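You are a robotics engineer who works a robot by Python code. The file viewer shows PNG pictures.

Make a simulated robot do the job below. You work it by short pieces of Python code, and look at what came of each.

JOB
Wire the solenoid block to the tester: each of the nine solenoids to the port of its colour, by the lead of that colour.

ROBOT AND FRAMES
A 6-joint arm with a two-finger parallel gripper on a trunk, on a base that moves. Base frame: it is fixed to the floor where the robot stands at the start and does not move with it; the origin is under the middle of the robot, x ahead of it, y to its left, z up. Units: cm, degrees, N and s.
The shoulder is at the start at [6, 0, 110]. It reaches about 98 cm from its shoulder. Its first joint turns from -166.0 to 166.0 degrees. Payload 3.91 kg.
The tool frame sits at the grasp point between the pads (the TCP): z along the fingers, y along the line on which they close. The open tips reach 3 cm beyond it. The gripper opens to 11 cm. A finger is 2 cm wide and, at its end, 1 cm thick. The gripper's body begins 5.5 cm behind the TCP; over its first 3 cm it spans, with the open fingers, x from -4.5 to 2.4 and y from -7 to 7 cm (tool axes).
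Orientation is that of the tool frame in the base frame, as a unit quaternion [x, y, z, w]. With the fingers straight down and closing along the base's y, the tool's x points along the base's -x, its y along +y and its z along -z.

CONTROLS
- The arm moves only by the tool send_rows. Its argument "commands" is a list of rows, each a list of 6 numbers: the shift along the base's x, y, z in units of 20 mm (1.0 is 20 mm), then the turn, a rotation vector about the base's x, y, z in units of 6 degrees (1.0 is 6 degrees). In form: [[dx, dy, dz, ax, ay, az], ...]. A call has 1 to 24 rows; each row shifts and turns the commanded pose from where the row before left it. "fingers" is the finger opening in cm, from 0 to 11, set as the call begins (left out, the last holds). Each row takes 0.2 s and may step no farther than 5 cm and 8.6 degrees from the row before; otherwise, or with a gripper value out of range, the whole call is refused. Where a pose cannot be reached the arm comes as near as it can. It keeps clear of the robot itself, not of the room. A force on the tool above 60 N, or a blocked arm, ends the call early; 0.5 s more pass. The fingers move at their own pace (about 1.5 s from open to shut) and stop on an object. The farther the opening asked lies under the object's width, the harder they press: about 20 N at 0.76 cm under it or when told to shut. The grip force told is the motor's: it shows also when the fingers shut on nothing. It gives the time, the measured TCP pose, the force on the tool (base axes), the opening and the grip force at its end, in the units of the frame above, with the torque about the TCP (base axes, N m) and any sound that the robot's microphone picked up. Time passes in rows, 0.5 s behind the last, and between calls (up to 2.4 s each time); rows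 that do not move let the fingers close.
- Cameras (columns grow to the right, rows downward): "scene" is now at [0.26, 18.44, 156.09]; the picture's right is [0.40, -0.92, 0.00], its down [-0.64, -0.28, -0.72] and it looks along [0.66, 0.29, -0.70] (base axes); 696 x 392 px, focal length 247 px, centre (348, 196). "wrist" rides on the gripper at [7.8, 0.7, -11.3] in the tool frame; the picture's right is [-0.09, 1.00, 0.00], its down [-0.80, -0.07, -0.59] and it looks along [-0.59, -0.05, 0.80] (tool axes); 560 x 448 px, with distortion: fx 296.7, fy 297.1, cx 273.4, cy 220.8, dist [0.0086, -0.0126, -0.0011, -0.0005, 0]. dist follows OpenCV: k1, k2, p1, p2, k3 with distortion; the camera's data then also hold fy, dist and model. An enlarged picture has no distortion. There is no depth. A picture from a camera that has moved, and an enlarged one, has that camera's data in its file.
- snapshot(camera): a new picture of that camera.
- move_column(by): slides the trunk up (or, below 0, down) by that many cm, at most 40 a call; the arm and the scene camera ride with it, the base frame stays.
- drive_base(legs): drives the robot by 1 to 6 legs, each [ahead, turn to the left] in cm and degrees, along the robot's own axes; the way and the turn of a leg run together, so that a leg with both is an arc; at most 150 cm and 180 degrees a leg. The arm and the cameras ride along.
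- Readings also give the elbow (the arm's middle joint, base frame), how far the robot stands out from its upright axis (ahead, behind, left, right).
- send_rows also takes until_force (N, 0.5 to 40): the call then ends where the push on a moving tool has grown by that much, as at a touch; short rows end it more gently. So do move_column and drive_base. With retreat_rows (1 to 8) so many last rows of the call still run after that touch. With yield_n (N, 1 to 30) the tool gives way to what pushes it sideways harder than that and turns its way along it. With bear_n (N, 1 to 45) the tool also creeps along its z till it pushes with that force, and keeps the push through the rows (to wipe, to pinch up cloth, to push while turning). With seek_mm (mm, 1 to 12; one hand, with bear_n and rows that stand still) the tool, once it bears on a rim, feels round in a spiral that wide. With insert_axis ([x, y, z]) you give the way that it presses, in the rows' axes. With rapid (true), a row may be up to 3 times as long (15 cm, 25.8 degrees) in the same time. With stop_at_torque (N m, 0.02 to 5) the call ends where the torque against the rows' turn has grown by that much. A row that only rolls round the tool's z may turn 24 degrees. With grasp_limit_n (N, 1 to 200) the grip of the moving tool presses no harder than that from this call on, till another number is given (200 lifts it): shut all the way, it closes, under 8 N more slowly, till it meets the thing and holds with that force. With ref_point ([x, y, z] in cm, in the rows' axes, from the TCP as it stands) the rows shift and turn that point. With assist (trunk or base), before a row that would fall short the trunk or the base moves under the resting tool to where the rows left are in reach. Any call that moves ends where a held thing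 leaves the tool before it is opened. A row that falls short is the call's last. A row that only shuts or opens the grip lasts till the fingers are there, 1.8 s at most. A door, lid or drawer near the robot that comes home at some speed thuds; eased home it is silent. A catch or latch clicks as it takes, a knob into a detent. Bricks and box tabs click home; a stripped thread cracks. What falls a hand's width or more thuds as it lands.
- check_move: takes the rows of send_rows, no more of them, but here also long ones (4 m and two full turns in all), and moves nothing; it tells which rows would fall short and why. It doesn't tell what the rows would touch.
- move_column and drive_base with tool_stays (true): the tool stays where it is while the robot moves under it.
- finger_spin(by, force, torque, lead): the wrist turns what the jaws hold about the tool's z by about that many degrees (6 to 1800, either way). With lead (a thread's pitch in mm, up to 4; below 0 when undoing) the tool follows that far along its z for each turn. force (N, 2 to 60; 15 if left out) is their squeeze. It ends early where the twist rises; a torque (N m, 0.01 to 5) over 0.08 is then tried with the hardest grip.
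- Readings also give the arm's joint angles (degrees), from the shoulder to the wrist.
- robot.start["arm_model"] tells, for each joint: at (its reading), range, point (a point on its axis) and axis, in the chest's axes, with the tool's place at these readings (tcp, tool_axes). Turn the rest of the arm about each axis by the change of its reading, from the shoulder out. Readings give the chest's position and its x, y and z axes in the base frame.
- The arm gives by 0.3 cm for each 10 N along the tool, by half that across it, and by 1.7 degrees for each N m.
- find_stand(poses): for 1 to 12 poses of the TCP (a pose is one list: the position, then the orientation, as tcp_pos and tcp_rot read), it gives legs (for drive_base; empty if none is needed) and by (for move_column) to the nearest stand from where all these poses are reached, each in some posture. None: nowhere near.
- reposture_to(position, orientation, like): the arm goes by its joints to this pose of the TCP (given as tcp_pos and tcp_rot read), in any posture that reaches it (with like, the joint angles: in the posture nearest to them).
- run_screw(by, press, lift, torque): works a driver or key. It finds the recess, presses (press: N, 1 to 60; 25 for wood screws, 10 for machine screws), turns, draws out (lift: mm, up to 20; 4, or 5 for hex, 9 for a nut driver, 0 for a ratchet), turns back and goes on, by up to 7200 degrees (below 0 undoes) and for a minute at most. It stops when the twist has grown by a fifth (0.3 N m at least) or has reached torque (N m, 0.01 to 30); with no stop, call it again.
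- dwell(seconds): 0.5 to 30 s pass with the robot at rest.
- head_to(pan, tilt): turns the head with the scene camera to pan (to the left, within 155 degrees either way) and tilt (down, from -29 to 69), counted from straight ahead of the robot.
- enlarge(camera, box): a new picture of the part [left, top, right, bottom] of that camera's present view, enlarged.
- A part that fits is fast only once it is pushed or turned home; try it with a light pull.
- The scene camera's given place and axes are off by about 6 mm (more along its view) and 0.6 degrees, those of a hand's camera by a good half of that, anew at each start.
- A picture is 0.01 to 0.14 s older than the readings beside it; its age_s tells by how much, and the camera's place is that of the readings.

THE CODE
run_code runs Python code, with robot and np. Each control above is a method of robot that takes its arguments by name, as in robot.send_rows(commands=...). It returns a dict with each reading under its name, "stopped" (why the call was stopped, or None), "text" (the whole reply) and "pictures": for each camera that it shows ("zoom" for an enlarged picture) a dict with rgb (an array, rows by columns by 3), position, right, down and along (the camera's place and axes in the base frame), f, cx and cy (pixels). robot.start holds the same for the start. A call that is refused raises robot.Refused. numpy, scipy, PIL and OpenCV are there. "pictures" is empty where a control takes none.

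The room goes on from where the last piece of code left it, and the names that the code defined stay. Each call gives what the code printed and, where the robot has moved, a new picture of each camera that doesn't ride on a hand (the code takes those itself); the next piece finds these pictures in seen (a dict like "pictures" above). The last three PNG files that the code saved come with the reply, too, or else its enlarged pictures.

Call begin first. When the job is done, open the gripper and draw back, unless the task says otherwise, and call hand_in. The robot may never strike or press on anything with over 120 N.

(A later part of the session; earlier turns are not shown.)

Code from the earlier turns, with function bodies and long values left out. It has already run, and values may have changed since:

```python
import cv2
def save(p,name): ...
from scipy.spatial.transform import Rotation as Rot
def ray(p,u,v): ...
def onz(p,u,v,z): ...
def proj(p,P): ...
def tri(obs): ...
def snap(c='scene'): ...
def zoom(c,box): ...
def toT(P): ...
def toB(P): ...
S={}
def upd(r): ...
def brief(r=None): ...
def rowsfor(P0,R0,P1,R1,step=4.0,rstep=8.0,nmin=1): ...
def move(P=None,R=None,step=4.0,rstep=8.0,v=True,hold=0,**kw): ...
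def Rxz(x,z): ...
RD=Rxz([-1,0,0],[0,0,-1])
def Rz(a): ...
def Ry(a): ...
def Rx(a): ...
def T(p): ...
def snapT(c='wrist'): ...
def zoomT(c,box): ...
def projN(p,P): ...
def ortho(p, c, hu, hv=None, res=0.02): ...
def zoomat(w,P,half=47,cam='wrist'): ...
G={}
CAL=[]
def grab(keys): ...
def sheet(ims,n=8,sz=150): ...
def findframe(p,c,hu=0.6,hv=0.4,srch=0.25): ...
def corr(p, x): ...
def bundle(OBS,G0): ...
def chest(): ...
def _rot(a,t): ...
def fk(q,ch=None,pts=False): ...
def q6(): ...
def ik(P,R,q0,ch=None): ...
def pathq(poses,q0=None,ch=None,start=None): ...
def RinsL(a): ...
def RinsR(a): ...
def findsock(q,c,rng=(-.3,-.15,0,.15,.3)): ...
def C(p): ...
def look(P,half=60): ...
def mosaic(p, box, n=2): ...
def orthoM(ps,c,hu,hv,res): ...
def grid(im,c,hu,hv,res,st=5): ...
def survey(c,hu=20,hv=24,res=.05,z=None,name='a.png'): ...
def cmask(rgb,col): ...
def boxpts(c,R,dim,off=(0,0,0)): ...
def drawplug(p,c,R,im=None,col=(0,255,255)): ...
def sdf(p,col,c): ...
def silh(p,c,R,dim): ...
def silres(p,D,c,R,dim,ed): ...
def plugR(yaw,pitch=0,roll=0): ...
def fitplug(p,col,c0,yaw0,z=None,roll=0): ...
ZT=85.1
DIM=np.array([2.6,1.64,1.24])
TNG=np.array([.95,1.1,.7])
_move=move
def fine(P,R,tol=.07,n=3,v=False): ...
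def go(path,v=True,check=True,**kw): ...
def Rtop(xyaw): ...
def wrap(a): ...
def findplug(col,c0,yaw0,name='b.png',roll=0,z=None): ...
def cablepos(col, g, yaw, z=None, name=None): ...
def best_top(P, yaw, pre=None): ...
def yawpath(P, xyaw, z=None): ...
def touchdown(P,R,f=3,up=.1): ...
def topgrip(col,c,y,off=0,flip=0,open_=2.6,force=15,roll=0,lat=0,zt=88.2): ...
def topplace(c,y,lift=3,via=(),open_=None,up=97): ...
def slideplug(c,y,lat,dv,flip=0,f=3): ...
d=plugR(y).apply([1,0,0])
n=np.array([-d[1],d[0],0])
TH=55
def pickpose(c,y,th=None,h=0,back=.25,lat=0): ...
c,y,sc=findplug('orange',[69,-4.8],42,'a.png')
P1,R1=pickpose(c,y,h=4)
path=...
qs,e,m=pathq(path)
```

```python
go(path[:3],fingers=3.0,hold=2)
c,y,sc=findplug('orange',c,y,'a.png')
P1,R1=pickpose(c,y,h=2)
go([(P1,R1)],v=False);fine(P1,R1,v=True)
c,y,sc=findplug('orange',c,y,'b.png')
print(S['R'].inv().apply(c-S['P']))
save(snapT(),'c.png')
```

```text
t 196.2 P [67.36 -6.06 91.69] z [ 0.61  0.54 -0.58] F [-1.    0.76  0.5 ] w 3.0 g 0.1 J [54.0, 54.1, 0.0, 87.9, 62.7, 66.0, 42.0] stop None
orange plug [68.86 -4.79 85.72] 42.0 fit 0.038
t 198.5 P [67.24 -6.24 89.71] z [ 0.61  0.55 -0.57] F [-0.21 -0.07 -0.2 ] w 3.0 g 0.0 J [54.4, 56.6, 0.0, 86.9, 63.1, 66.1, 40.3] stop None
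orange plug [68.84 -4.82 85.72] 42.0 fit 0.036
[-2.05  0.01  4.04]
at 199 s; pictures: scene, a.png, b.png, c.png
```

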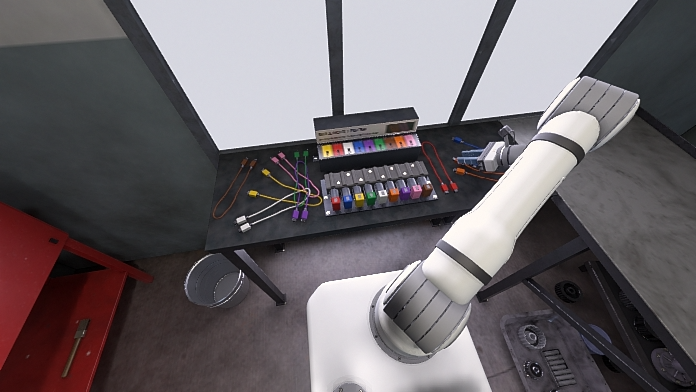

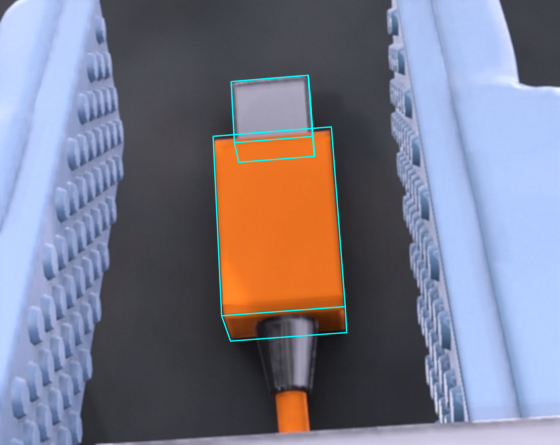

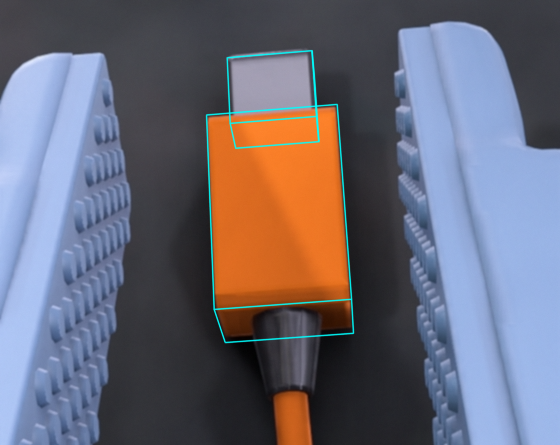

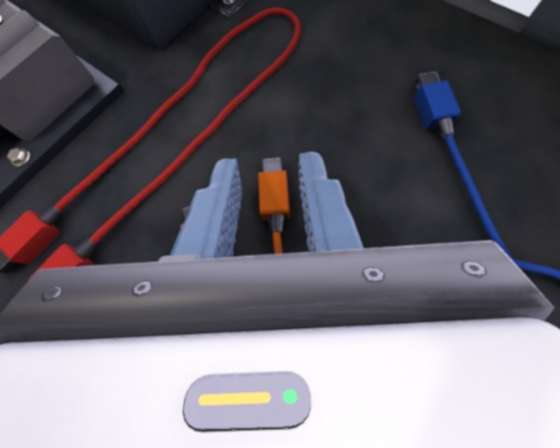

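```python
P0,R0=pickpose(c,y,h=-.5)
hit,z=touchdown(P0,R0,3,.08);print('corner z',(S['P']+S['R'].apply([-1,0,3])))
c,y,sc=findplug('orange',c,y,'a.png');print(S['R'].inv().apply(c-S['P']))
move(fingers=0,hold=6,grasp_limit_n=200)
c,y,sc=findplug('orange',c,y,'b.png');ct=S['R'].inv().apply(c-S['P']);Rt=S['R'].inv()*plugR(y);print(ct)
go([(S['P']+[0,0,4],S['R'])],step=1,hold=2)
w,z=look(S['P']+S['R'].apply(ct),60);save(drawplug(z,S['P']+S['R'].apply(ct),S['R']*Rt),'c.png')
```

```text
STOP: stopped in row 6: the force on the tool changed by as much as was asked; the commanded pose now lies on the ro
touch 87.64
corner z [68.65 -4.85 85.21]
orange plug [68.89 -4.81 85.72] 42.2 fit 0.038
[-0.47  0.13  2.88]
t 202.8 P [67.25 -6.12 87.75] z [ 0.61  0.55 -0.58] F [-0.52 -0.12  0.  ] w 1.5 g 20.5 J [54.3, 58.8, 0.0, 85.9, 63.2, 65.4, 38.8] stop None
orange plug [68.81 -4.83 85.72] 43.3 fit 0.074
[-0.49  0.09  2.82]
t 204.5 P [67.32 -6.24 91.69] z [ 0.61  0.55 -0.58] F [0.31 0.05 0.  ] w 1.5 g 20.2 J [54.3, 54.5, 0.0, 87.2, 62.0, 66.8, 41.8] stop None
at 204 s; pictures: scene, a.png, b.png, c.png
```

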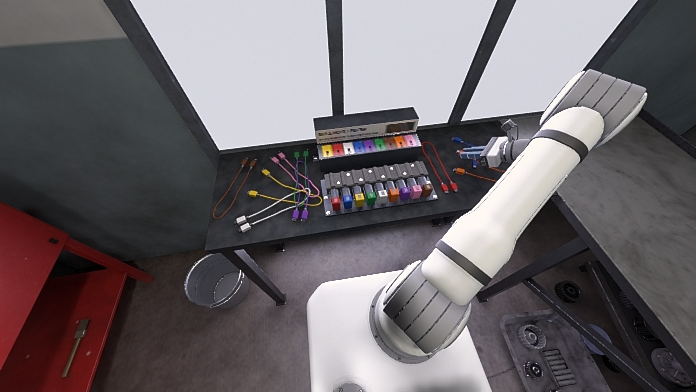

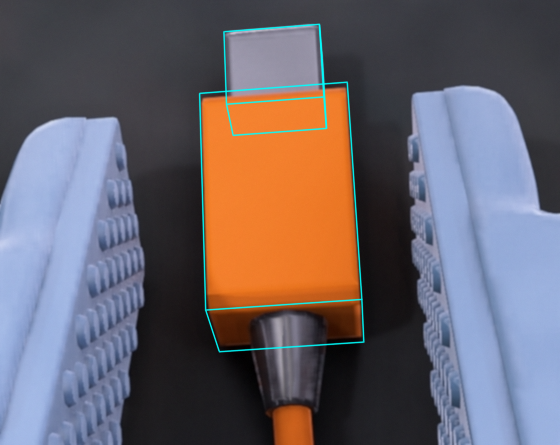

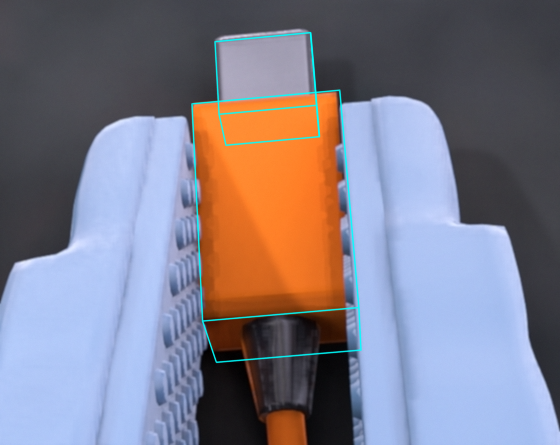

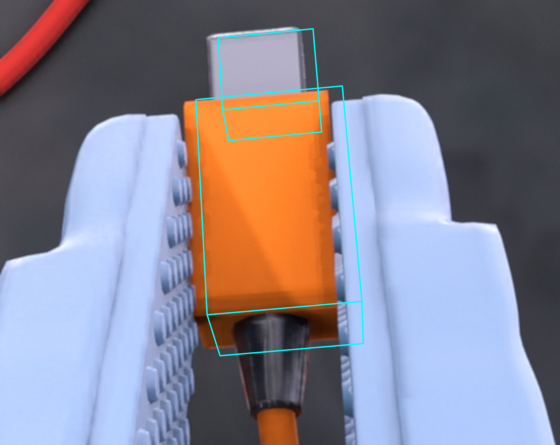

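```python
cs=[(d['w']['R'].inv().apply(d['w']['position']-d['w']['P']),d['w']['R'].inv()*Rot.from_matrix(np.c_[d['w']['right'],d['w']['down'],d['w']['along']])) for d in CAL]
CP=np.mean([a for a,b in cs],0);CR=Rot.concatenate([b for a,b in cs]).mean()
print(CP,np.std([a for a,b in cs],0),[round(np.degrees((b*CR.inv()).magnitude()),2) for a,b in cs])
def T(p):
    q=dict(p)
    for k in ('position','right','down','along'): q[k]=toT(np.array(p[k],float))
    q['R']=Rot.from_matrix(np.c_[q['right'],q['down'],q['along']])*CR.inv();q['P']=q['position']-q['R'].apply(CP)
    return q
for i in range(3):
    w=snapT();print(w['P'],S['P'],np.degrees((w['R']*S['R'].inv()).as_rotvec()))
    upd(robot.dwell(seconds=.5))
# socket rows as lines
for row,(u0,v0,du,z) in {'s':(55.86,43.21,.06,90.4),'p':(75.07,43.57,.06,92.13)}.items():
    for k in range(9): G[row+str(k)]=np.array([u0+du*k,v0-3.8*k,z])
YAW=0.85
HOLD={'c':np.array([-.47,0,2.88]),'R':Rt}
def tipT(): return HOLD['c']+HOLD['R'].apply([DIM[0]/2+TNG[0],0,0])
def inspose(sock,h,lean=1,off=(0,0)):
    Rp=Rz(YAW)*Rot.from_matrix(np.c_[[0,0,-1],np.cross([0,lean,0],[0,0,-1]),[0,lean,0]])
    R=Rp*HOLD['R'].inv();tip=G[sock]+[off[0],off[1],h]
    return tip-R.apply(tipT()),R
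HOLD['R']=Rot.from_matrix(np.c_[[np.cos(np.radians(55)),0,np.sin(np.radians(55))],[0,-1,0],[np.sin(np.radians(55)),0,-np.cos(np.radians(55))]])
print(np.degrees((Rt*HOLD['R'].inv()).as_rotvec()))
Pi,Ri=inspose('p7',3);print(Pi,Ri.as_matrix())
go([([68,-5,98],S['R']),([71,6,101],Rz(-90)*RD),(Pi+[0,0,1],Ri),(Pi,Ri)],step=2,rstep=6,hold=2)
w,z=look(G['p7']+[0,0,2.5],80);save(drawplug(z,z['P']+z['R'].apply(HOLD['c']),z['R']*HOLD['R']),'a.png');save(w,'b.png')
```

```text
[  7.78   0.7  -11.4 ] [0.13 0.11 0.08] [np.float64(0.12), np.float64(0.14), np.float64(0.09), np.float64(0.09), np.float64(0.13), np.float64(0.07), np.float64(0.18), np.float64(0.06), np.float64(0.18), np.float64(0.08), np.float64(0.13), np.float64(0.14), np.float64(0.11), np.float64(0.1), np.float64(0.27)]
[67.27 -6.11 91.73] [67.32 -6.24 91.69] [-0.02  0.15  0.01]
[67.28 -6.13 91.71] [67.33 -6.25 91.67] [-0.03  0.14  0.01]
[67.28 -6.12 91.7 ] [67.33 -6.25 91.66] [-0.03  0.14  0.  ]
[ 0.88  0.22 -0.35]
[75.46 19.01 99.47] [[-0.01  1.    0.01]
 [ 0.82  0.01 -0.57]
 [-0.57 -0.   -0.82]]
t 211.7 P [75.46 18.94 99.35] z [ 0.01 -0.57 -0.82] F [0.  0.  0.5] w 1.49 g 20.2 J [1.0, 36.8, 0.0, 98.3, -45.3, 53.6, 118.7] stop None
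at 212 s; pictures: scene, a.png, b.png
```

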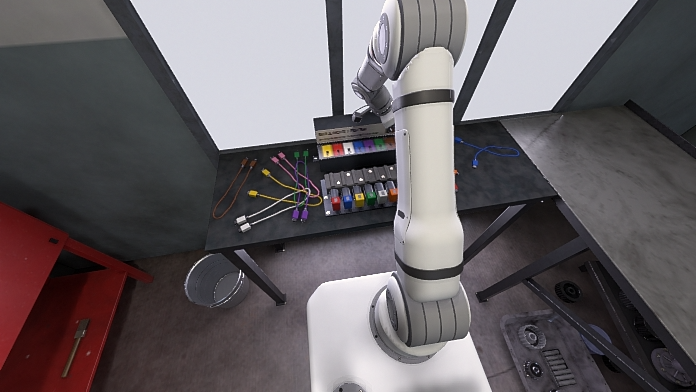

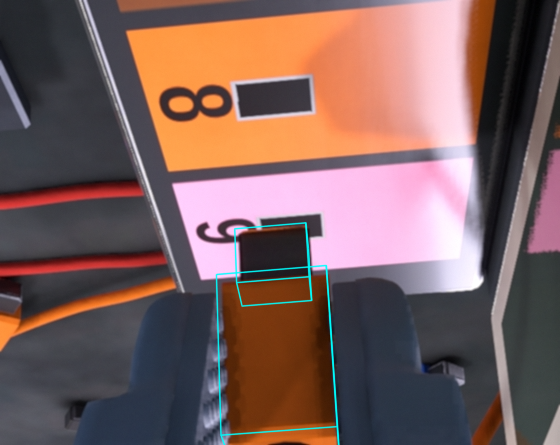

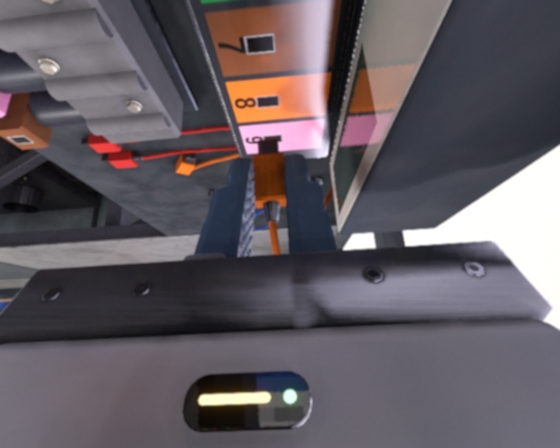

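```python
def tipW(p): return p['P']+p['R'].apply(tipT())
def sockmeas(sock,name=None):
    w,z=look(G[sock]+[0,0,1.0],60)
    P,sz,qq,im,ok=findsock(z,G[sock].copy());t=tipW(z)
    k=1.30/sz[0];P2=z['position']+(P-z['position'])*k
    print(sock,'ok',ok,'seen-model',P-G[sock],'size',np.round(sz,3),'q',round(float(qq)),'| sock-tip',P-t,'by size',P2-t,'| reading tip',S['P']+S['R'].apply(tipT())-G[sock])
    if name:
        a=drawplug(z,z['P']+z['R'].apply(HOLD['c']),z['R']*HOLD['R']);a[:160,:160]=cv2.resize(im,(160,160));save(a,name)
    return P-t,P2-t,ok,z
sockmeas('p7')
Pi,Ri=inspose('p7',1.2);go([(Pi,Ri)],step=1,v=False);fine(Pi,Ri,v=True)
sockmeas('p7','a.png')
Pi,Ri=inspose('p7',.6);go([(Pi,Ri)],step=.5,until_force=3,v=False);fine(Pi,Ri,v=True)
o=sockmeas('p7','b.png')
```

```text
p7 ok True seen-model [ 0.   -0.08  0.  ] size [1.31 0.89] q 84 | sock-tip [ 0.13 -0.2  -2.86] by size [ 0.14 -0.13 -2.81] | reading tip [ 0.   -0.06  2.88]
t 214.3 P [75.37 18.96 97.47] z [ 0.01 -0.58 -0.82] F [ 0.68  0.5  -0.7 ] w 1.49 g 19.9 J [1.0, 38.5, 0.0, 98.8, -46.9, 52.1, 120.6] stop None
p7 ok True seen-model [ 0.1  -0.11  0.  ] size [1.31 0.88] q 72 | sock-tip [ 0.12 -0.15 -1.07] by size [ 0.12 -0.08 -1.01] | reading tip [-0.09 -0.06  1.01]
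t 216.7 P [75.55 18.94 97.09] z [ 0.01 -0.57 -0.82] F [-0.07  0.21 -0.9 ] w 1.49 g 20.0 J [1.0, 39.0, 0.0, 98.6, -46.9, 51.9, 120.6] stop None
p7 ok True seen-model [-0.03 -0.27  0.  ] size [1.3  0.85] q 60 | sock-tip [ 0.06 -0.08 -0.55] by size [ 0.06 -0.1  -0.56] | reading tip [ 0.08 -0.07  0.62]
at 217 s; pictures: scene, a.png, b.png
```

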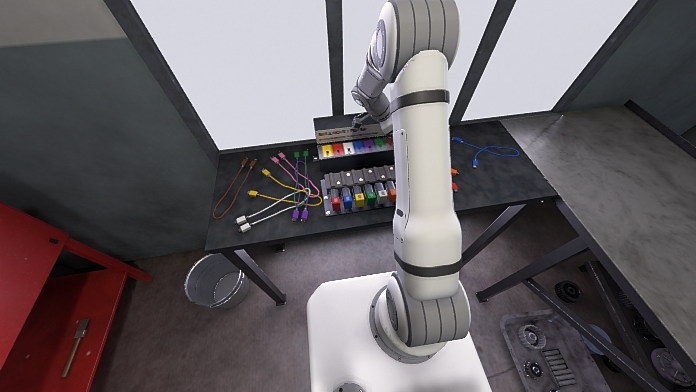

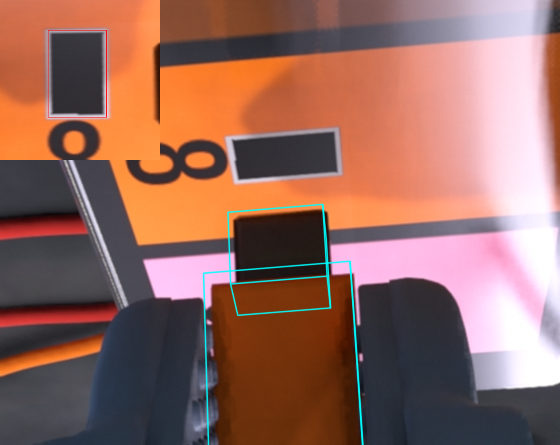

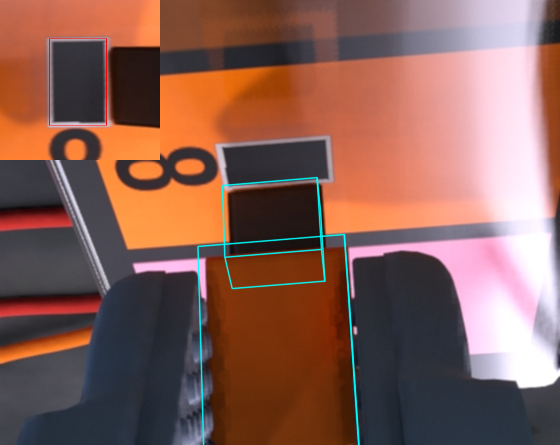

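```python
move(S['P']+[.02,-.08,0])
Pstart=S['P'].copy()
r=go([(S['P']+[0,0,-1.8],S['R'])],step=.15,until_force=5)
print('went',S['P']-Pstart);print(r['text'])
w,z=look(G['p7']+[0,0,1],60);save(z,'a.png')
```

```text
t 217.2 P [75.44 18.92 97.1 ] z [ 0.01 -0.57 -0.82] F [-0.19 -0.58  0.1 ] w 1.49 g 20.6 J [1.1, 39.0, 0.0, 98.6, -47.0, 51.8, 120.6] stop None
STOP: stopped in row 9: the force on the tool changed by as much as was asked; the commanded pose now lies on the ro
t 219.5 P [75.48 18.78 96.17] z [ 0.01 -0.57 -0.82] F [-0.52 -0.12  0.  ] w 1.49 g 19.5 J [1.2, 39.9, 0.0, 98.8, -47.6, 51.0, 121.7] stop stopped in row 9: the force on the tool changed by as much as was asked; the commanded pose now lies on the row's line, as far along as the tool got
went [ 0.04 -0.14 -0.93]
time: 219.5
tcp_pos: [71.88, 29.73, 96.17]
tcp_rot: [0.615, 0.729, -0.195, 0.229]
wrist_force: [-0.5, -0.2, 0.0]
moment: [-0.04, -0.02, 0.04]
width: 1.49
grasp_force: 19.5
joint angles: [1.2, 39.9, 0.0, 98.8, -47.6, 51.0, 121.7]
elbow: [42.9, 37.77, 138.2]
joints allow a turn about the tool's z of: [50.0, -290.0]
trunk travel left (down, up): [-52.5, 8.5]
robot x, y, heading: [9.1, 33.67, 8.5]
stands out: [67.7, 26.0, 26.3, 26.3]
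chest position: [8.64, 33.55, 110.02]
chest axes: [[0.9893, 0.1461, -0.0001], [-0.1461, 0.9893, 0.0], [0.0001, 0.0, 1.0]]
head pan, tilt: [-9.9, 55.0]
stopped in row 9: the force on the tool changed by as much as was asked; the commanded pose now lies on the row's line, as far along as the tool got
at 219 s; pictures: scene, a.png
```

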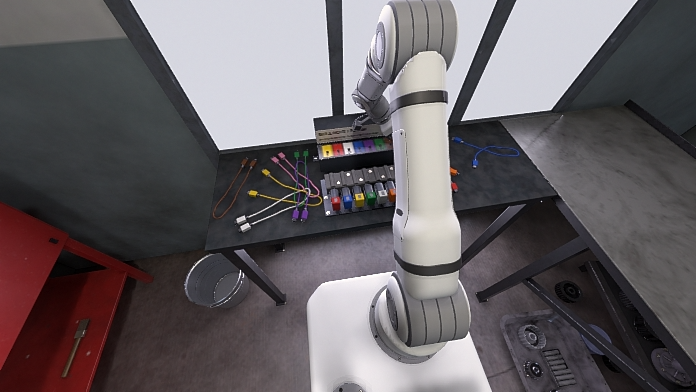

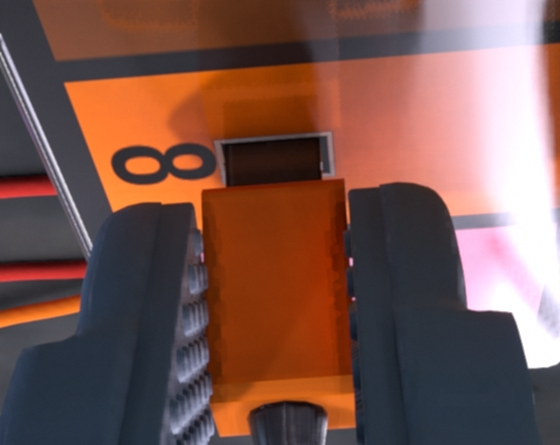

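```python
def snd(r): return [l for l in r['text'].split('\n') if 'sound' in l or 'click' in l or 'thud' in l]
for i in range(9):
    r=move(S['P']*0+S['P']+[0,0,-.12],v=False,hold=2);print(S['P']-Pstart,toT(r['wrist_force']),r['moment'],snd(r))
    if r['wrist_force'][2]>15:break
w,z=look(G['p7']+[0,0,1],60);save(z,'a.png')
```

```text
[ 0.03 -0.14 -0.93] [-0.47 -0.44  1.  ] [-0.03, 0.03, -0.01] []
[ 0.03 -0.16 -0.93] [-1.13 -0.13  3.7 ] [-0.1, 0.0, 0.0] []
[ 0.03 -0.14 -0.96] [-0.57 -3.15  4.8 ] [-0.22, 0.02, -0.06] []
[ 0.07 -0.09 -1.02] [-1.13 -1.45  6.9 ] [-0.2, -0.01, -0.02] []
[ 0.07 -0.07 -1.05] [-1.5  -2.61  8.7 ] [-0.27, 0.0, 0.01] []
[ 0.04 -0.08 -1.07] [-0.82 -1.39  9.9 ] [-0.24, 0.0, 0.01] []
[ 0.19 -0.09 -1.18] [-1.38 -1.11 13.1 ] [-0.29, -0.01, -0.02] []
[ 0.15  0.05 -1.49] [-2.01 -3.95 10.  ] [-0.33, 0.05, -0.05] []
[ 0.15  0.03 -1.53] [-1.78 -0.44 10.4 ] [-0.24, 0.02, 0.01] []
at 226 s; pictures: scene, a.png
```

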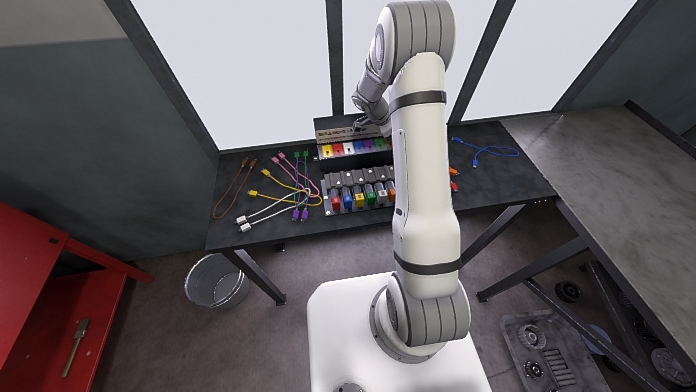

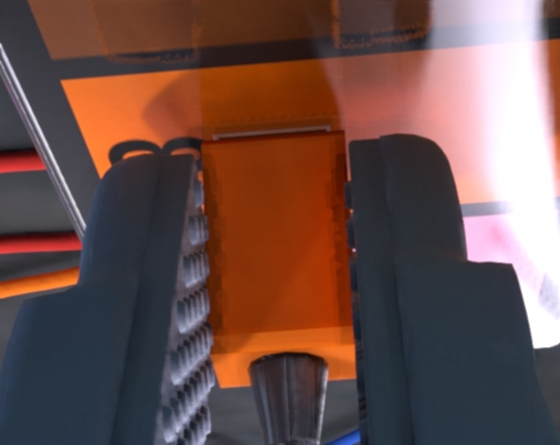

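```python
for i in range(5):
    r=move(S['P']+[0,0,-.12],v=False,hold=2);print(S['P']-Pstart,toT(r['wrist_force']),r['moment'],snd(r))
    if r['wrist_force'][2]>19:break
w,z=look(G['p7']+[0,0,1],60);save(z,'a.png');print(r['text'])
```

```text
[ 0.14 -0.04 -1.66] [-1.82 -1.35  9.9 ] [-0.23, 0.03, -0.06] []
[ 0.14 -0.02 -1.67] [-0.83 -4.22 13.3 ] [-0.38, 0.01, -0.04] []
[ 0.13 -0.03 -1.67] [-1.94 -2.14 14.5 ] [-0.31, -0.01, -0.05] []
[ 0.13 -0.02 -1.67] [-1.19 -1.85 17.5 ] [-0.37, -0.01, -0.03] []
[ 0.12 -0.01 -1.7 ] [-0.41 -2.77 19.7 ] [-0.42, -0.04, -0.04] []
time: 229.2
tcp_pos: [71.94, 29.87, 95.4]
tcp_rot: [0.615, 0.727, -0.195, 0.235]
wrist_force: [0.0, -2.8, 19.7]
mean force: [0.21, -2.18, 19.45]
moment: [-0.42, -0.04, -0.04]
width: 1.49
grasp_force: 20.3
joint angles: [1.0, 40.8, 0.0, 99.0, -49.0, 50.3, 123.5]
elbow: [43.33, 38.0, 137.93]
joints allow a turn about the tool's z of: [50.0, -290.0]
trunk travel left (down, up): [-52.5, 8.5]
robot x, y, heading: [9.1, 33.67, 8.5]
stands out: [67.5, 26.0, 26.3, 26.3]
chest position: [8.55, 33.51, 110.04]
chest axes: [[0.9893, 0.1461, 0.0013], [-0.1461, 0.9893, -0.0001], [-0.0013, -0.0001, 1.0]]
head pan, tilt: [-9.9, 55.0]
at 229 s; pictures: scene, a.png
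```

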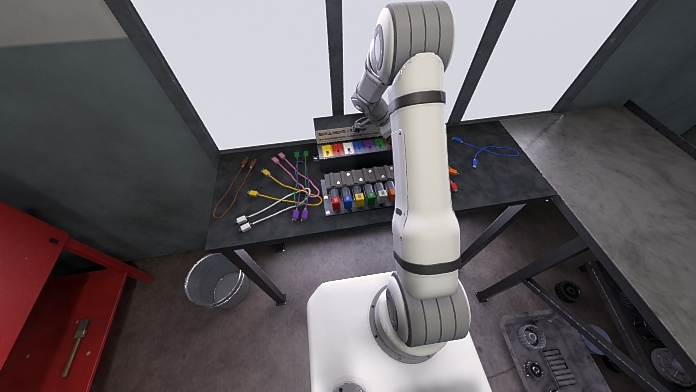

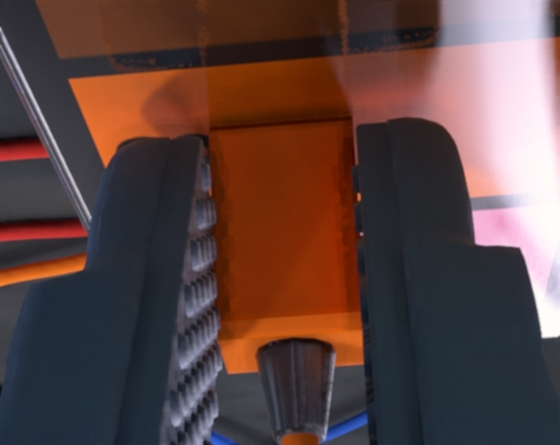

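```python
def rel(d,n=1,hold=2,**kw):
    d=toB(np.array(d,float))/2/n
    return upd(robot.send_rows(commands=[list(map(float,d))+[0.,0.,0.]]*n+[[0.]*6]*hold,**kw))
for dz in(.3,.3,.2,.15,.1,.1,.1,.1):
    r=rel([0,0,dz]);print(S['P']-Pstart,toT(r['mean force']),snd(r))
    if r['mean force'][2]<-3:break
w,z=look(G['p7']+[0,0,1],60);save(z,'a.png')
r=rel([0,0,-1.2],8,0,until_force=18);print(S['P']-Pstart,toT(r['wrist_force']),r['stopped'])
for i in range(6):
    f=r['wrist_force'][2]
    if f<3:break
    r=rel([0,0,min(.3,f*.03)]);print(S['P']-Pstart,toT(r['mean force']))
r=rel([0,0,0],1,3,fingers=2.8)
w,z=look(G['p7']+[0,0,1],60);save(z,'b.png')
go([(S['P']-S['R'].apply([0,0,5]),S['R'])],step=1)
go([(S['P']+[0,3,6],S['R'])],step=2)
save(snapT(),'c.png')
```

```text
[ 0.12 -0.01 -1.69] [ 0.3  -4.1  12.89] []
[ 0.13 -0.03 -1.68] [-0.18 -4.16  7.2 ] []
[ 0.13 -0.04 -1.68] [ 0.4  -3.54  2.22] []
[ 0.13 -0.05 -1.67] [ 0.41 -3.49 -0.06] []
[ 0.13 -0.07 -1.66] [ 1.65 -0.47 -2.57] []
[ 0.13 -0.08 -1.66] [ 1.48  0.04 -5.  ] []
[ 0.14 -0.04 -1.67] [-0.72 -0.09  1.  ] stopped in row 8: the force on the tool changed by as much as was asked; the commanded pose now lies on the row's line, as far along as the tool got
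t 238.5 P [75.52 21.75 99.49] z [ 0.01 -0.57 -0.82] F [-0.05  0.31 -0.3 ] w 2.81 g 0.1 J [-1.8, 36.6, 0.0, 98.6, -44.6, 54.8, 120.3] stop None
t 239.7 P [ 75.41  24.69 105.4 ] z [ 0.01 -0.57 -0.82] F [-0.53 -0.83 -0.3 ] w 2.81 g 0.0 J [-4.9, 31.8, 0.0, 96.0, -40.5, 61.7, 116.5] stop None
at 240 s; pictures: scene, a.png, b.png, c.png
```

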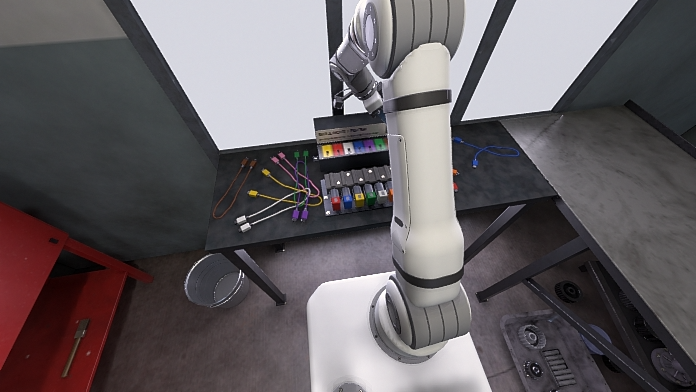

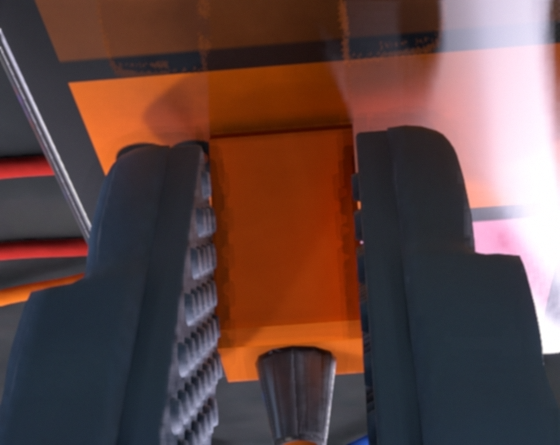

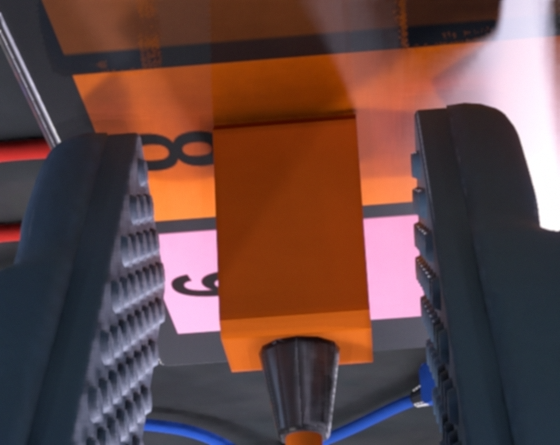

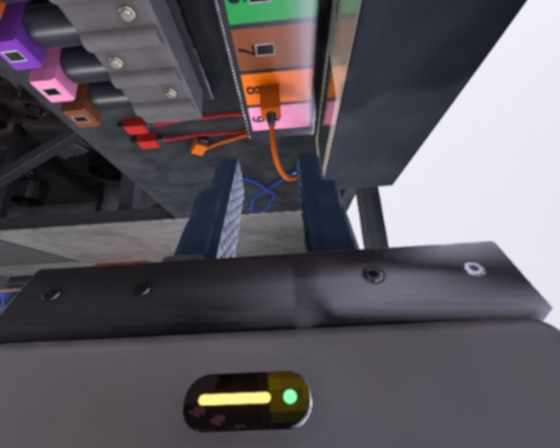

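```python
go([([72,22,112],Rtop(100)),([63,-3,113],Ry(5)*Rtop(180))],fingers=11,hold=2)
ps=survey([67,-3],hu=19,hv=24,name='a.png')
sT=snapT('scene');save(zoomT('scene',[385,110,525,210]),'b.png')
```

```text
t 243.6 P [ 63.06  -3.01 113.01] z [-0.09 -0.   -1.  ] F [ 0.94 -0.44 -0.9 ] w 10.96 g 0.0 J [37.4, 27.1, 0.0, 85.0, -3.5, 72.1, -36.3] stop None
at 244 s; pictures: scene, a.png, b.png
```

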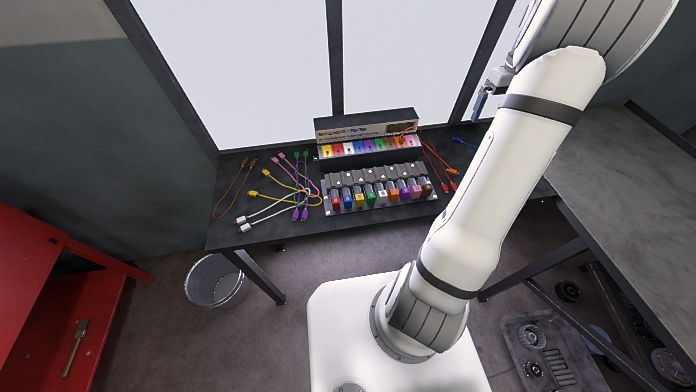

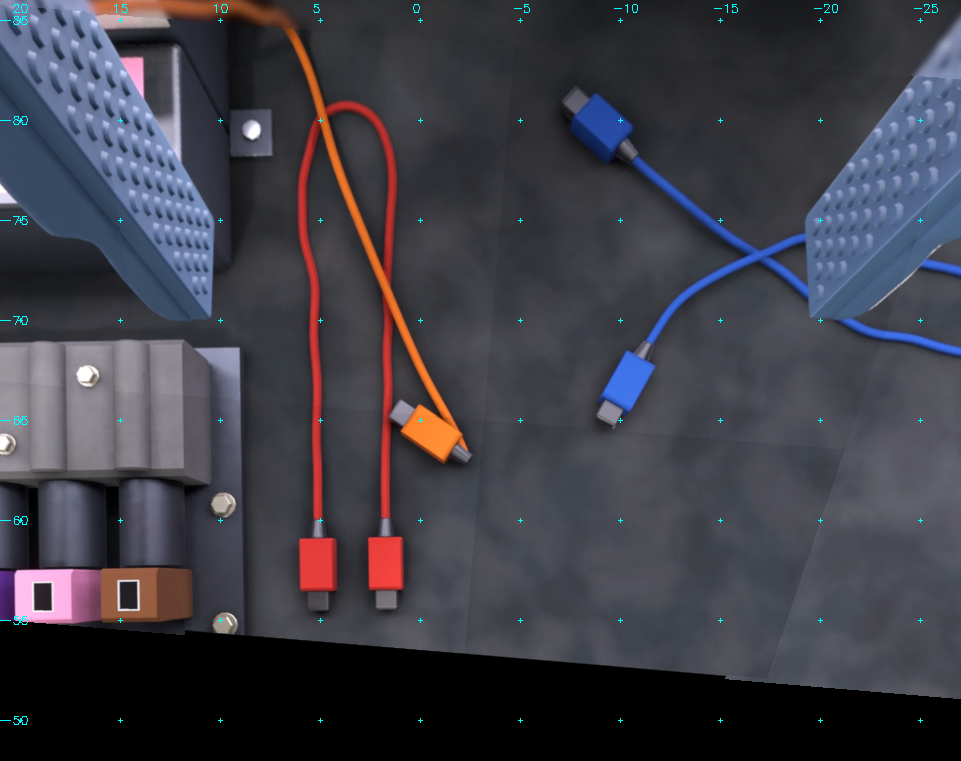

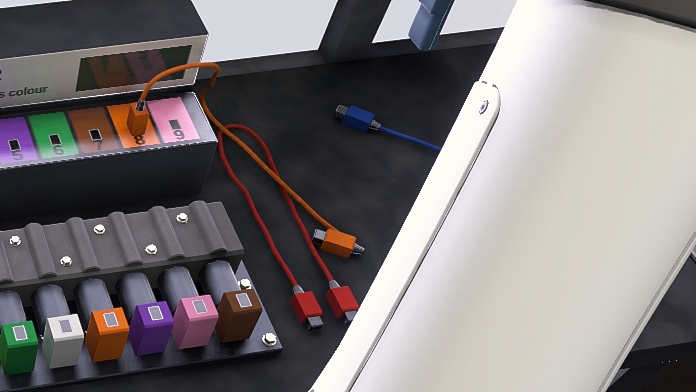

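```python
c=np.array([64.3,-.6,85.7]);y=61
go(yawpath([63,-2,106],y)+[([c[0],c[1],93],Rtop(y))],fingers=6,hold=2)
c,y,sc=findplug('orange',c,y,'a.png')
def slideplug(c,y,c1,y1,lat=0,off=0,flip=0,f=3):
    def pose(c,y,z):
        d=plugR(y).apply([1,0,0]);n=np.array([-d[1],d[0],0]);g=np.r_[c[:2],0]+lat*n+off*d
        return np.array([g[0],g[1],z]),Rtop(y+flip)
    go([pose(c,y,90.6)],fingers=0.1,hold=4,v=False);fine(*pose(c,y,90.6),n=2)
    go([pose(c,y,88.6)],step=.4,until_force=2)
    r=go([pose(c1,y1,S['P'][2])],step=.4,rstep=4,bear_n=f)
    go([(S['P']+[0,0,4],S['R'])],v=False)
slideplug(c,y,[62.5,-3.5],115,lat=.35)
move(fingers=6,hold=5)
c,y,sc=findplug('orange',[62.5,-3.5],115,'b.png')
save(snapT(),'c.png')
```

```text
t 248.1 P [64.46 -0.49 93.02] z [-0. -0. -1.] F [ 0.31 -0.65  0.8 ] w 6.03 g 0.0 J [35.6, 38.9, 0.0, 99.7, -0.2, 41.4, 83.1] stop None
orange plug [64.47 -0.56 85.72] 55.3 fit 0.047
STOP: stopped in row 5: the force on the tool changed by as much as was asked; the commanded pose now lies on the ro
t 251.9 P [64.33 -0.57 89.31] z [ 0. -0. -1.] F [-0.34 -0.25  0.4 ] w 0.0 g 14.4 J [35.8, 42.4, 0.0, 100.5, 0.0, 37.0, 88.9] stop stopped in row 5: the force on the tool changed by as much as was asked; the commanded pose now lies on the row's line, as far along as the tool got
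t 255.3 P [62.08 -3.38 89.24] z [-0.    0.01 -1.  ] F [0.01 2.12 4.3 ] w 0.0 g 14.4 J [39.6, 42.6, 0.0, 99.9, 0.4, 37.7, 24.8] stop None
t 258.0 P [62.12 -3.44 93.24] z [-0.01  0.01 -1.  ] F [ 1.43  0.09 -0.3 ] w 6.0 g 0.1 J [39.6, 38.7, 0.0, 99.5, 0.1, 42.1, 25.2] stop None
orange plug [62.38 -2.59 85.72] 110.8 fit 0.037
at 258 s; pictures: scene, a.png, b.png, c.png
```

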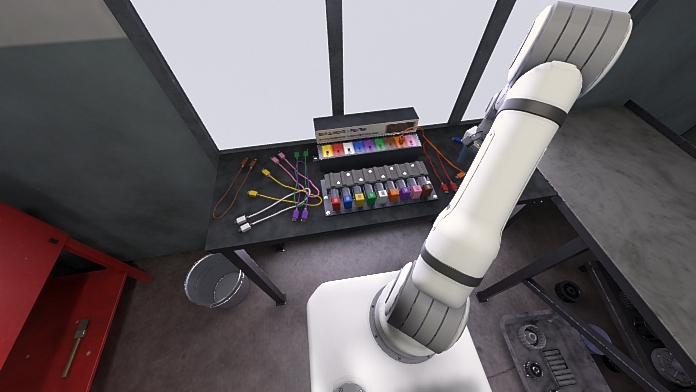

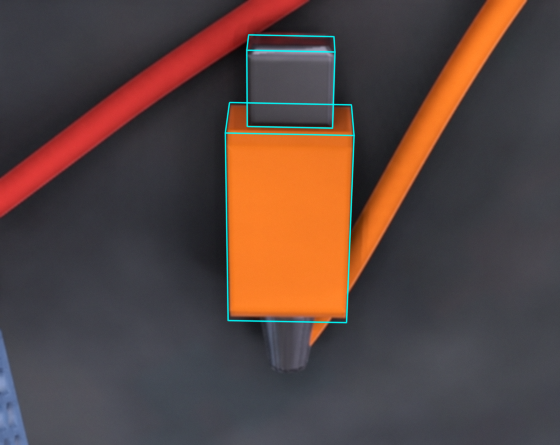

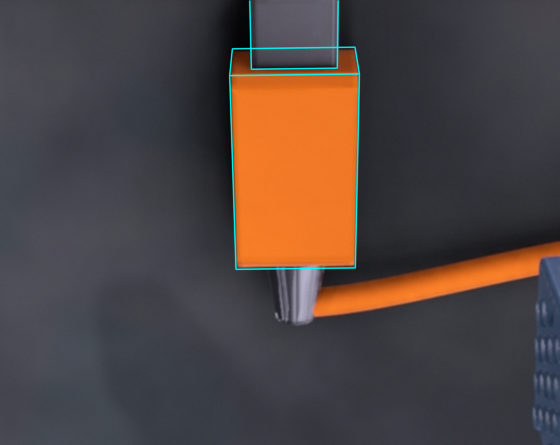

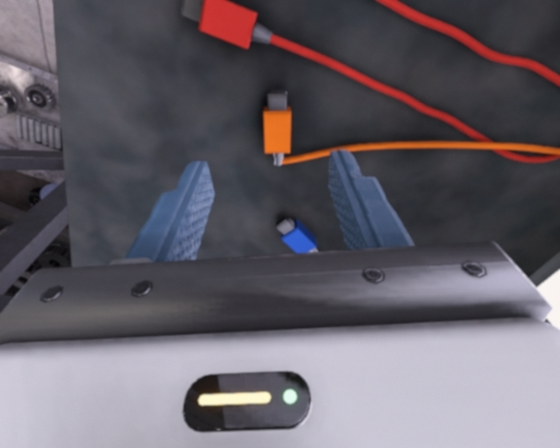

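```python
R55=HOLD['R']
def holdR(th):
    t=np.radians(th);return Rot.from_matrix(np.c_[[np.cos(t),0,np.sin(t)],[0,-1,0],[np.sin(t),0,-np.cos(t)]])
def tiltpick(col,c,y,th=55,open_=3.0,pre=None,back=.3,roll=0):
    P1,R1=pickpose(c,y,th,h=4,back=back)
    path=(pre if pre is not None else [(S['P']+[0,0,max(0,97-S['P'][2])],S['R'])])+[(P1+[0,0,2],R1),(P1,R1)]
    go(path,fingers=max(open_,2.6),hold=2,v=False)
    c,y,sc=findplug(col,c,y,'a.png',roll=roll)
    if sc>.09: raise RuntimeError('poor fit')
    P1,R1=pickpose(c,y,th,h=1.9,back=back)
    go([(P1,R1)],v=False,fingers=open_,hold=2)
    c,y,sc=findplug(col,c,y,'a.png',roll=roll)
    w=snapT();P0,R0=pickpose(c,y,th,h=-.5,back=back);P0=P0+(S['P']-w['P'])*[1,1,0]
    go([(np.r_[P0[:2],S['P'][2]],R0)],v=False)
    hit,z=touchdown(P0,R0,3,.08);kz=(S['P']+S['R'].apply([-1,0,3]))[2];print('corner z',kz)
    w,zz=look(c,60);save(zz,'b.png')
    if not hit or kz>ZT+.38: raise RuntimeError('landed high')
    c,y,sc=fitplug(zz,col,c,y,roll=roll);ct=zz['R'].inv().apply(c-zz['P']);d=holdR(th).apply([1,0,0]);n=holdR(th).apply([0,0,1])
    al=(ct-[-1,0,3])@d
    HOLD['c']=np.array([-1,.04,3])+d*(al-.05)+n*(.51 if roll==0 else .70);HOLD['R']=holdR(th);HOLD['col']=col
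    print('in tool',ct,'along',round(al,2),'hold',HOLD['c'])
    move(fingers=0,hold=6,grasp_limit_n=200)
    go([(S['P']+[0,0,3],S['R'])],step=1,v=False,hold=1);showhold('b.png')
def showhold(name):
    w=C(snapT());z=C(zoomT('wrist',[213,120,333,216]));save(drawplug(z,z['P']+z['R'].apply(HOLD['c']),z['R']*HOLD['R']),name);return z
def align(sock,lean=1,name='c.png'):
    Pi,Ri=inspose(sock,1.25,lean);go([(Pi,Ri)],step=1,until_force=4,v=False)
    for i in range(3):
        if np.degrees((Ri*S['R'].inv()).magnitude())>.4: move(R=Ri,v=False)
        a,b,ok,z=sockmeas(sock,name)
        if not ok: return False
        e=(a+b)/2;S['h']=-e[2]
        if abs(e[0])<.05 and abs(e[1])<.06: break
        rel([e[0],e[1],0],1,1)
    return True
tiltpick('orange',c,y)
Pi,Ri=inspose('s5',3)
go([(S['P']+[0,0,7],S['R']),([59,12,101],Rz(-90)*RD),(Pi+[0,0,1],Ri),(Pi,Ri)],step=2,rstep=6)
print(align('s5'))
```

```text
orange plug [62.3  -2.58 85.72] 110.9 fit 0.032
orange plug [62.44 -2.68 85.72] 111.3 fit 0.033
STOP: stopped in row 5: the force on the tool changed by as much as was asked; the commanded pose now lies on the ro
touch 87.48
corner z 85.08513607305206
in tool [-0.32 -0.12  2.95] along 0.35 hold [-0.41  0.04  2.95]
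t 265.7 P [63.37 -4.98 87.61] z [-0.3   0.76 -0.58] F [ 1.43  0.09 -1.1 ] w 1.51 g 19.8 J [46.3, 74.7, 0.0, 49.3, 19.0, 107.9, 18.9] stop None
Traceback (most recent call last):
  File "code42", line 39, in <module>
    go([(S['P']+[0,0,7],S['R']),([59,12,101],Rz(-90)*RD),(Pi+[0,0,1],Ri),(Pi,Ri)],step=2,rstep=6)
    ~~^^^^^^^^^^^^^^^^^^^^^^^^^^^^^^^^^^^^^^^^^^^^^^^^^^^^^^^^^^^^^^^^^^^^^^^^^^^^^^^^^^^^^^^^^^^
  File "code23", line 11, in go
    if check and (m.min()<1.5 or e>.1): raise RuntimeError('limits %s %s %s'%(qs[-1],e,m))
                                        ^^^^^^^^^^^^^^^^^^^^^^^^^^^^^^^^^^^^^^^^^^^^^^^^^^
RuntimeError: limits [ -9.65  19.89 134.16 -52.41  45.69 142.82] 4.324939451448209e-14 [117.62  53.15  12.84 111.59   1.25  29.18]
at 267 s; pictures: scene, a.png, b.png
```

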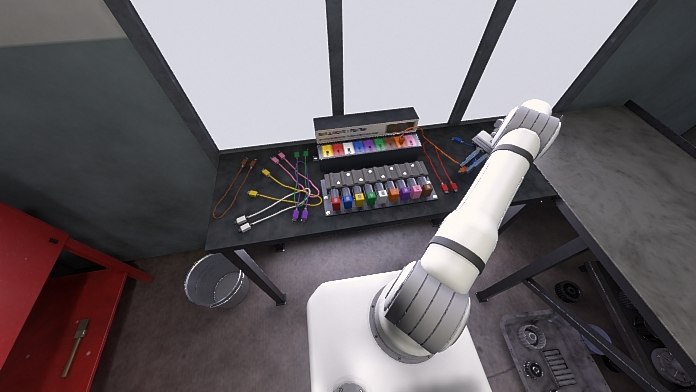

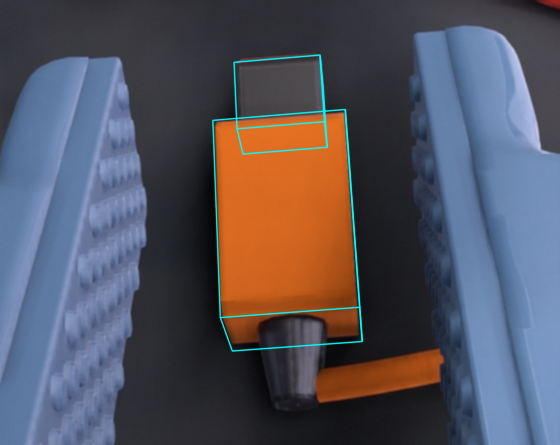

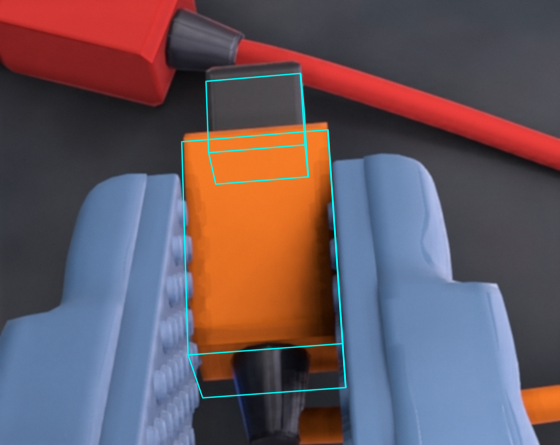

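```python
HOLD['c']=HOLD['c']+holdR(55).apply([.1,0,0])
def slerp(R0,R1,t): return Rot.from_rotvec((R1*R0.inv()).as_rotvec()*t)*R0
Pi,Ri=inspose('s5',3)
go([(S['P']+[-1,2,7],slerp(S['R'],Rz(-90)*RD,.4)),([59,12,101],Rz(-90)*RD),(Pi+[0,0,1],Ri),(Pi,Ri)],step=2,rstep=6)
print(align('s5'));save(snapT(),'b.png')
```

```text
t 271.4 P [55.99 26.36 97.67] z [ 0.01 -0.57 -0.82] F [ 0.01 -0.61 -0.4 ] w 1.51 g 20.3 J [-9.8, 20.2, 0.0, 134.2, -52.8, 45.4, 143.6] stop None
s5 ok True seen-model [ 0.06 -0.1   0.  ] size [1.3  0.88] q 135 | sock-tip [ 0.1  -0.07 -1.34] by size [ 0.11 -0.05 -1.33] | reading tip [ 0.07 -0.1   1.39]
s5 ok True seen-model [ 0.08 -0.25  0.  ] size [1.31 0.89] q 133 | sock-tip [-0.08 -0.12 -1.37] by size [-0.07 -0.02 -1.29] | reading tip [ 0.07 -0.13  1.29]
s5 ok True seen-model [0.06 0.12 0.  ] size [1.28 0.87] q 125 | sock-tip [ 0.06  0.26 -1.22] by size [ 0.05  0.07 -1.37] | reading tip [-0.   -0.18  1.39]
True
at 274 s; pictures: scene, c.png, b.png
```

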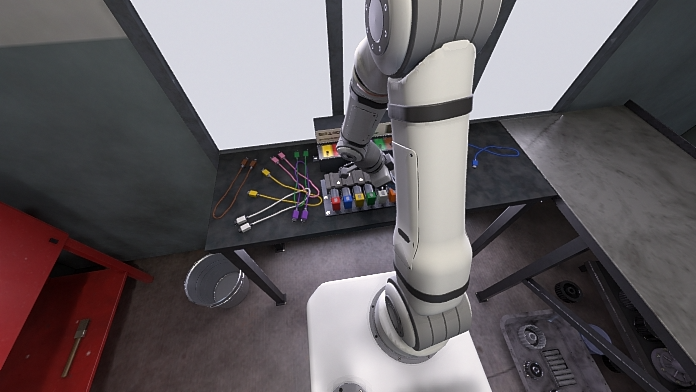

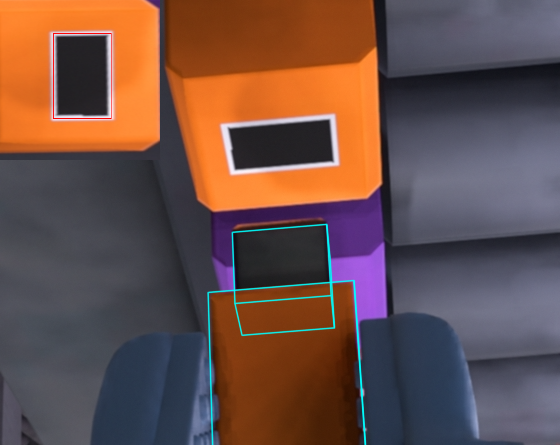

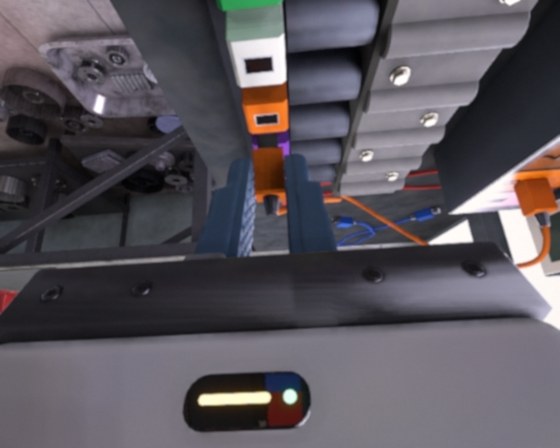

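```python
def align(sock,lean=1,name='c.png',move_=True):
    Pi,Ri=inspose(sock,1.25,lean)
    if move_: go([(Pi,Ri)],step=1,until_force=4,v=False)
    for i in range(4):
        if np.degrees((Ri*S['R'].inv()).magnitude())>.5: move(R=Ri,v=False)
        a,b,ok,z=sockmeas(sock,name)
        if not ok: return False
        e=.15*a+.85*b;S['h']=-e[2];S['zdeck']=S['P'][2]+e[2]
        if (abs(e[0])<.06 and abs(e[1])<.07) or i==3: break
        rel([.8*e[0],.8*e[1],0],1,1)
    return True
def depth(): return S['zdeck']-S['P'][2]
def insert(sock,name='a.png'):
    r=rel([0,0,-(S['h']+.8)],12,0,until_force=5);print('first stop depth',round(depth(),2),toT(r['wrist_force']),bool(r['stopped']))
    if depth()<.17:
        save(look(G[sock]+[0,0,1],60)[1],name);return False
    for i in range(3):
        d0=depth();r=rel([0,0,-1.7],14,0,until_force=19);print('push depth',round(depth(),2),toT(r['wrist_force']),bool(r['stopped']),snd(r))
        if r['stopped'] and depth()>.85 and depth()-d0<.06:break
    save(look(G[sock]+[0,0,1],60)[1],name)
    return depth()>.85
def unload():
    for i in range(4):
        r=rel([0,0,0],1,2);f=toT(r['mean force'])
        if np.abs(f).max()<2.5:break
        rel(np.clip(f*[.015,.015,.035],-.4,.4),1,0)
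    return f
def tug():
    f=unload();d0=depth();r=rel([0,0,.16+max(f[2],0)*.04],1,3);f1=toT(r['mean force']);d1=depth()
    r=rel([0,0,-1.0],8,0,until_force=16);print('tug',f1,'depth',round(d0,2),round(d1,2),round(depth(),2))
def release(sock,name='b.png',open_=2.8):
    unload();rel([0,0,0],1,3,fingers=open_)
    save(look(G[sock]+[0,0,1],60)[1],name)
    go([(S['P']-S['R'].apply([0,0,5]),S['R'])],step=1,v=False)
    go([(S['P']-S['R'].apply([0,0,3])+[0,0,5],S['R'])],step=2)
if align('s5',move_=False): print(insert('s5'))
```

```text
s5 ok True seen-model [ 0.02 -0.02  0.  ] size [1.29 0.87] q 127 | sock-tip [-0.   -0.01 -1.27] by size [-0.01 -0.09 -1.33] | reading tip [ 0.16 -0.1   1.44]
s5 ok True seen-model [ 0.02 -0.02  0.  ] size [1.29 0.87] q 126 | sock-tip [-0.   -0.01 -1.27] by size [-0.01 -0.1  -1.33] | reading tip [ 0.16 -0.1   1.43]
s5 ok True seen-model [ 0.05 -0.    0.  ] size [1.29 0.87] q 118 | sock-tip [ 0.01  0.09 -1.24] by size [ 0.    0.01 -1.31] | reading tip [ 0.17 -0.22  1.36]
first stop depth 0.35 [-0.33 -0.15 -2.8 ] True
push depth 1.03 [-1.79 -1.15  0.5 ] True []
push depth 1.07 [-0.48  0.17  0.4 ] True []
True
at 283 s; pictures: scene, c.png, a.png
```

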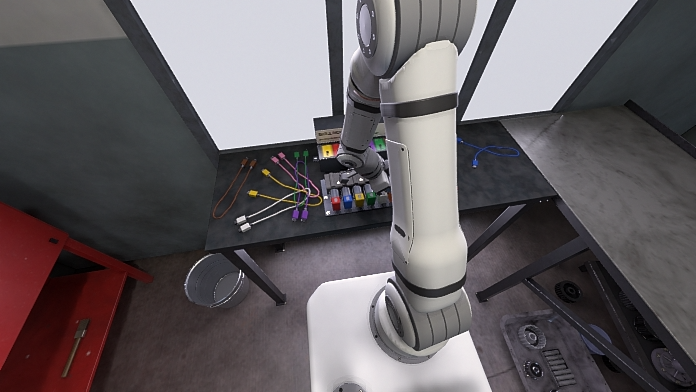

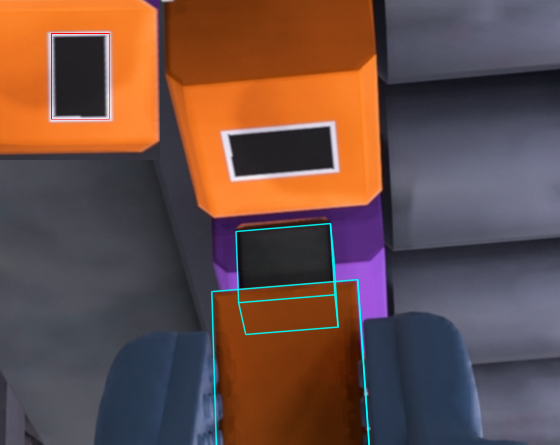

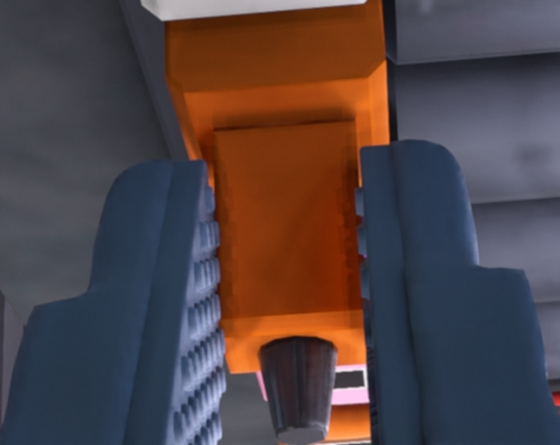

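```python
tug();release('s5')
go([([58,36,112],Rtop(110)),([58,56,114],Rtop(180))],hold=2)
save(zoomT('scene',[310,110,490,225]),'a.png')
```

```text
tug [ 0.25  0.57 -2.91] depth 1.06 1.05 1.07
t 291.0 P [ 56.34  30.63 105.45] z [ 0.   -0.57 -0.82] F [ 1.2  -0.08  0.7 ] w 2.8 g 0.0 J [-16.3, 11.6, 0.0, 129.2, -40.9, 57.6, 133.7] stop None
t 294.4 P [ 57.83  56.13 113.98] z [-0.  0. -1.] F [ 0.62 -0.6  -0.2 ] w 2.8 g 0.0 J [-32.4, 10.4, 0.0, 107.8, 0.2, 61.9, 31.9] stop None
at 294 s; pictures: scene, b.png, a.png
```

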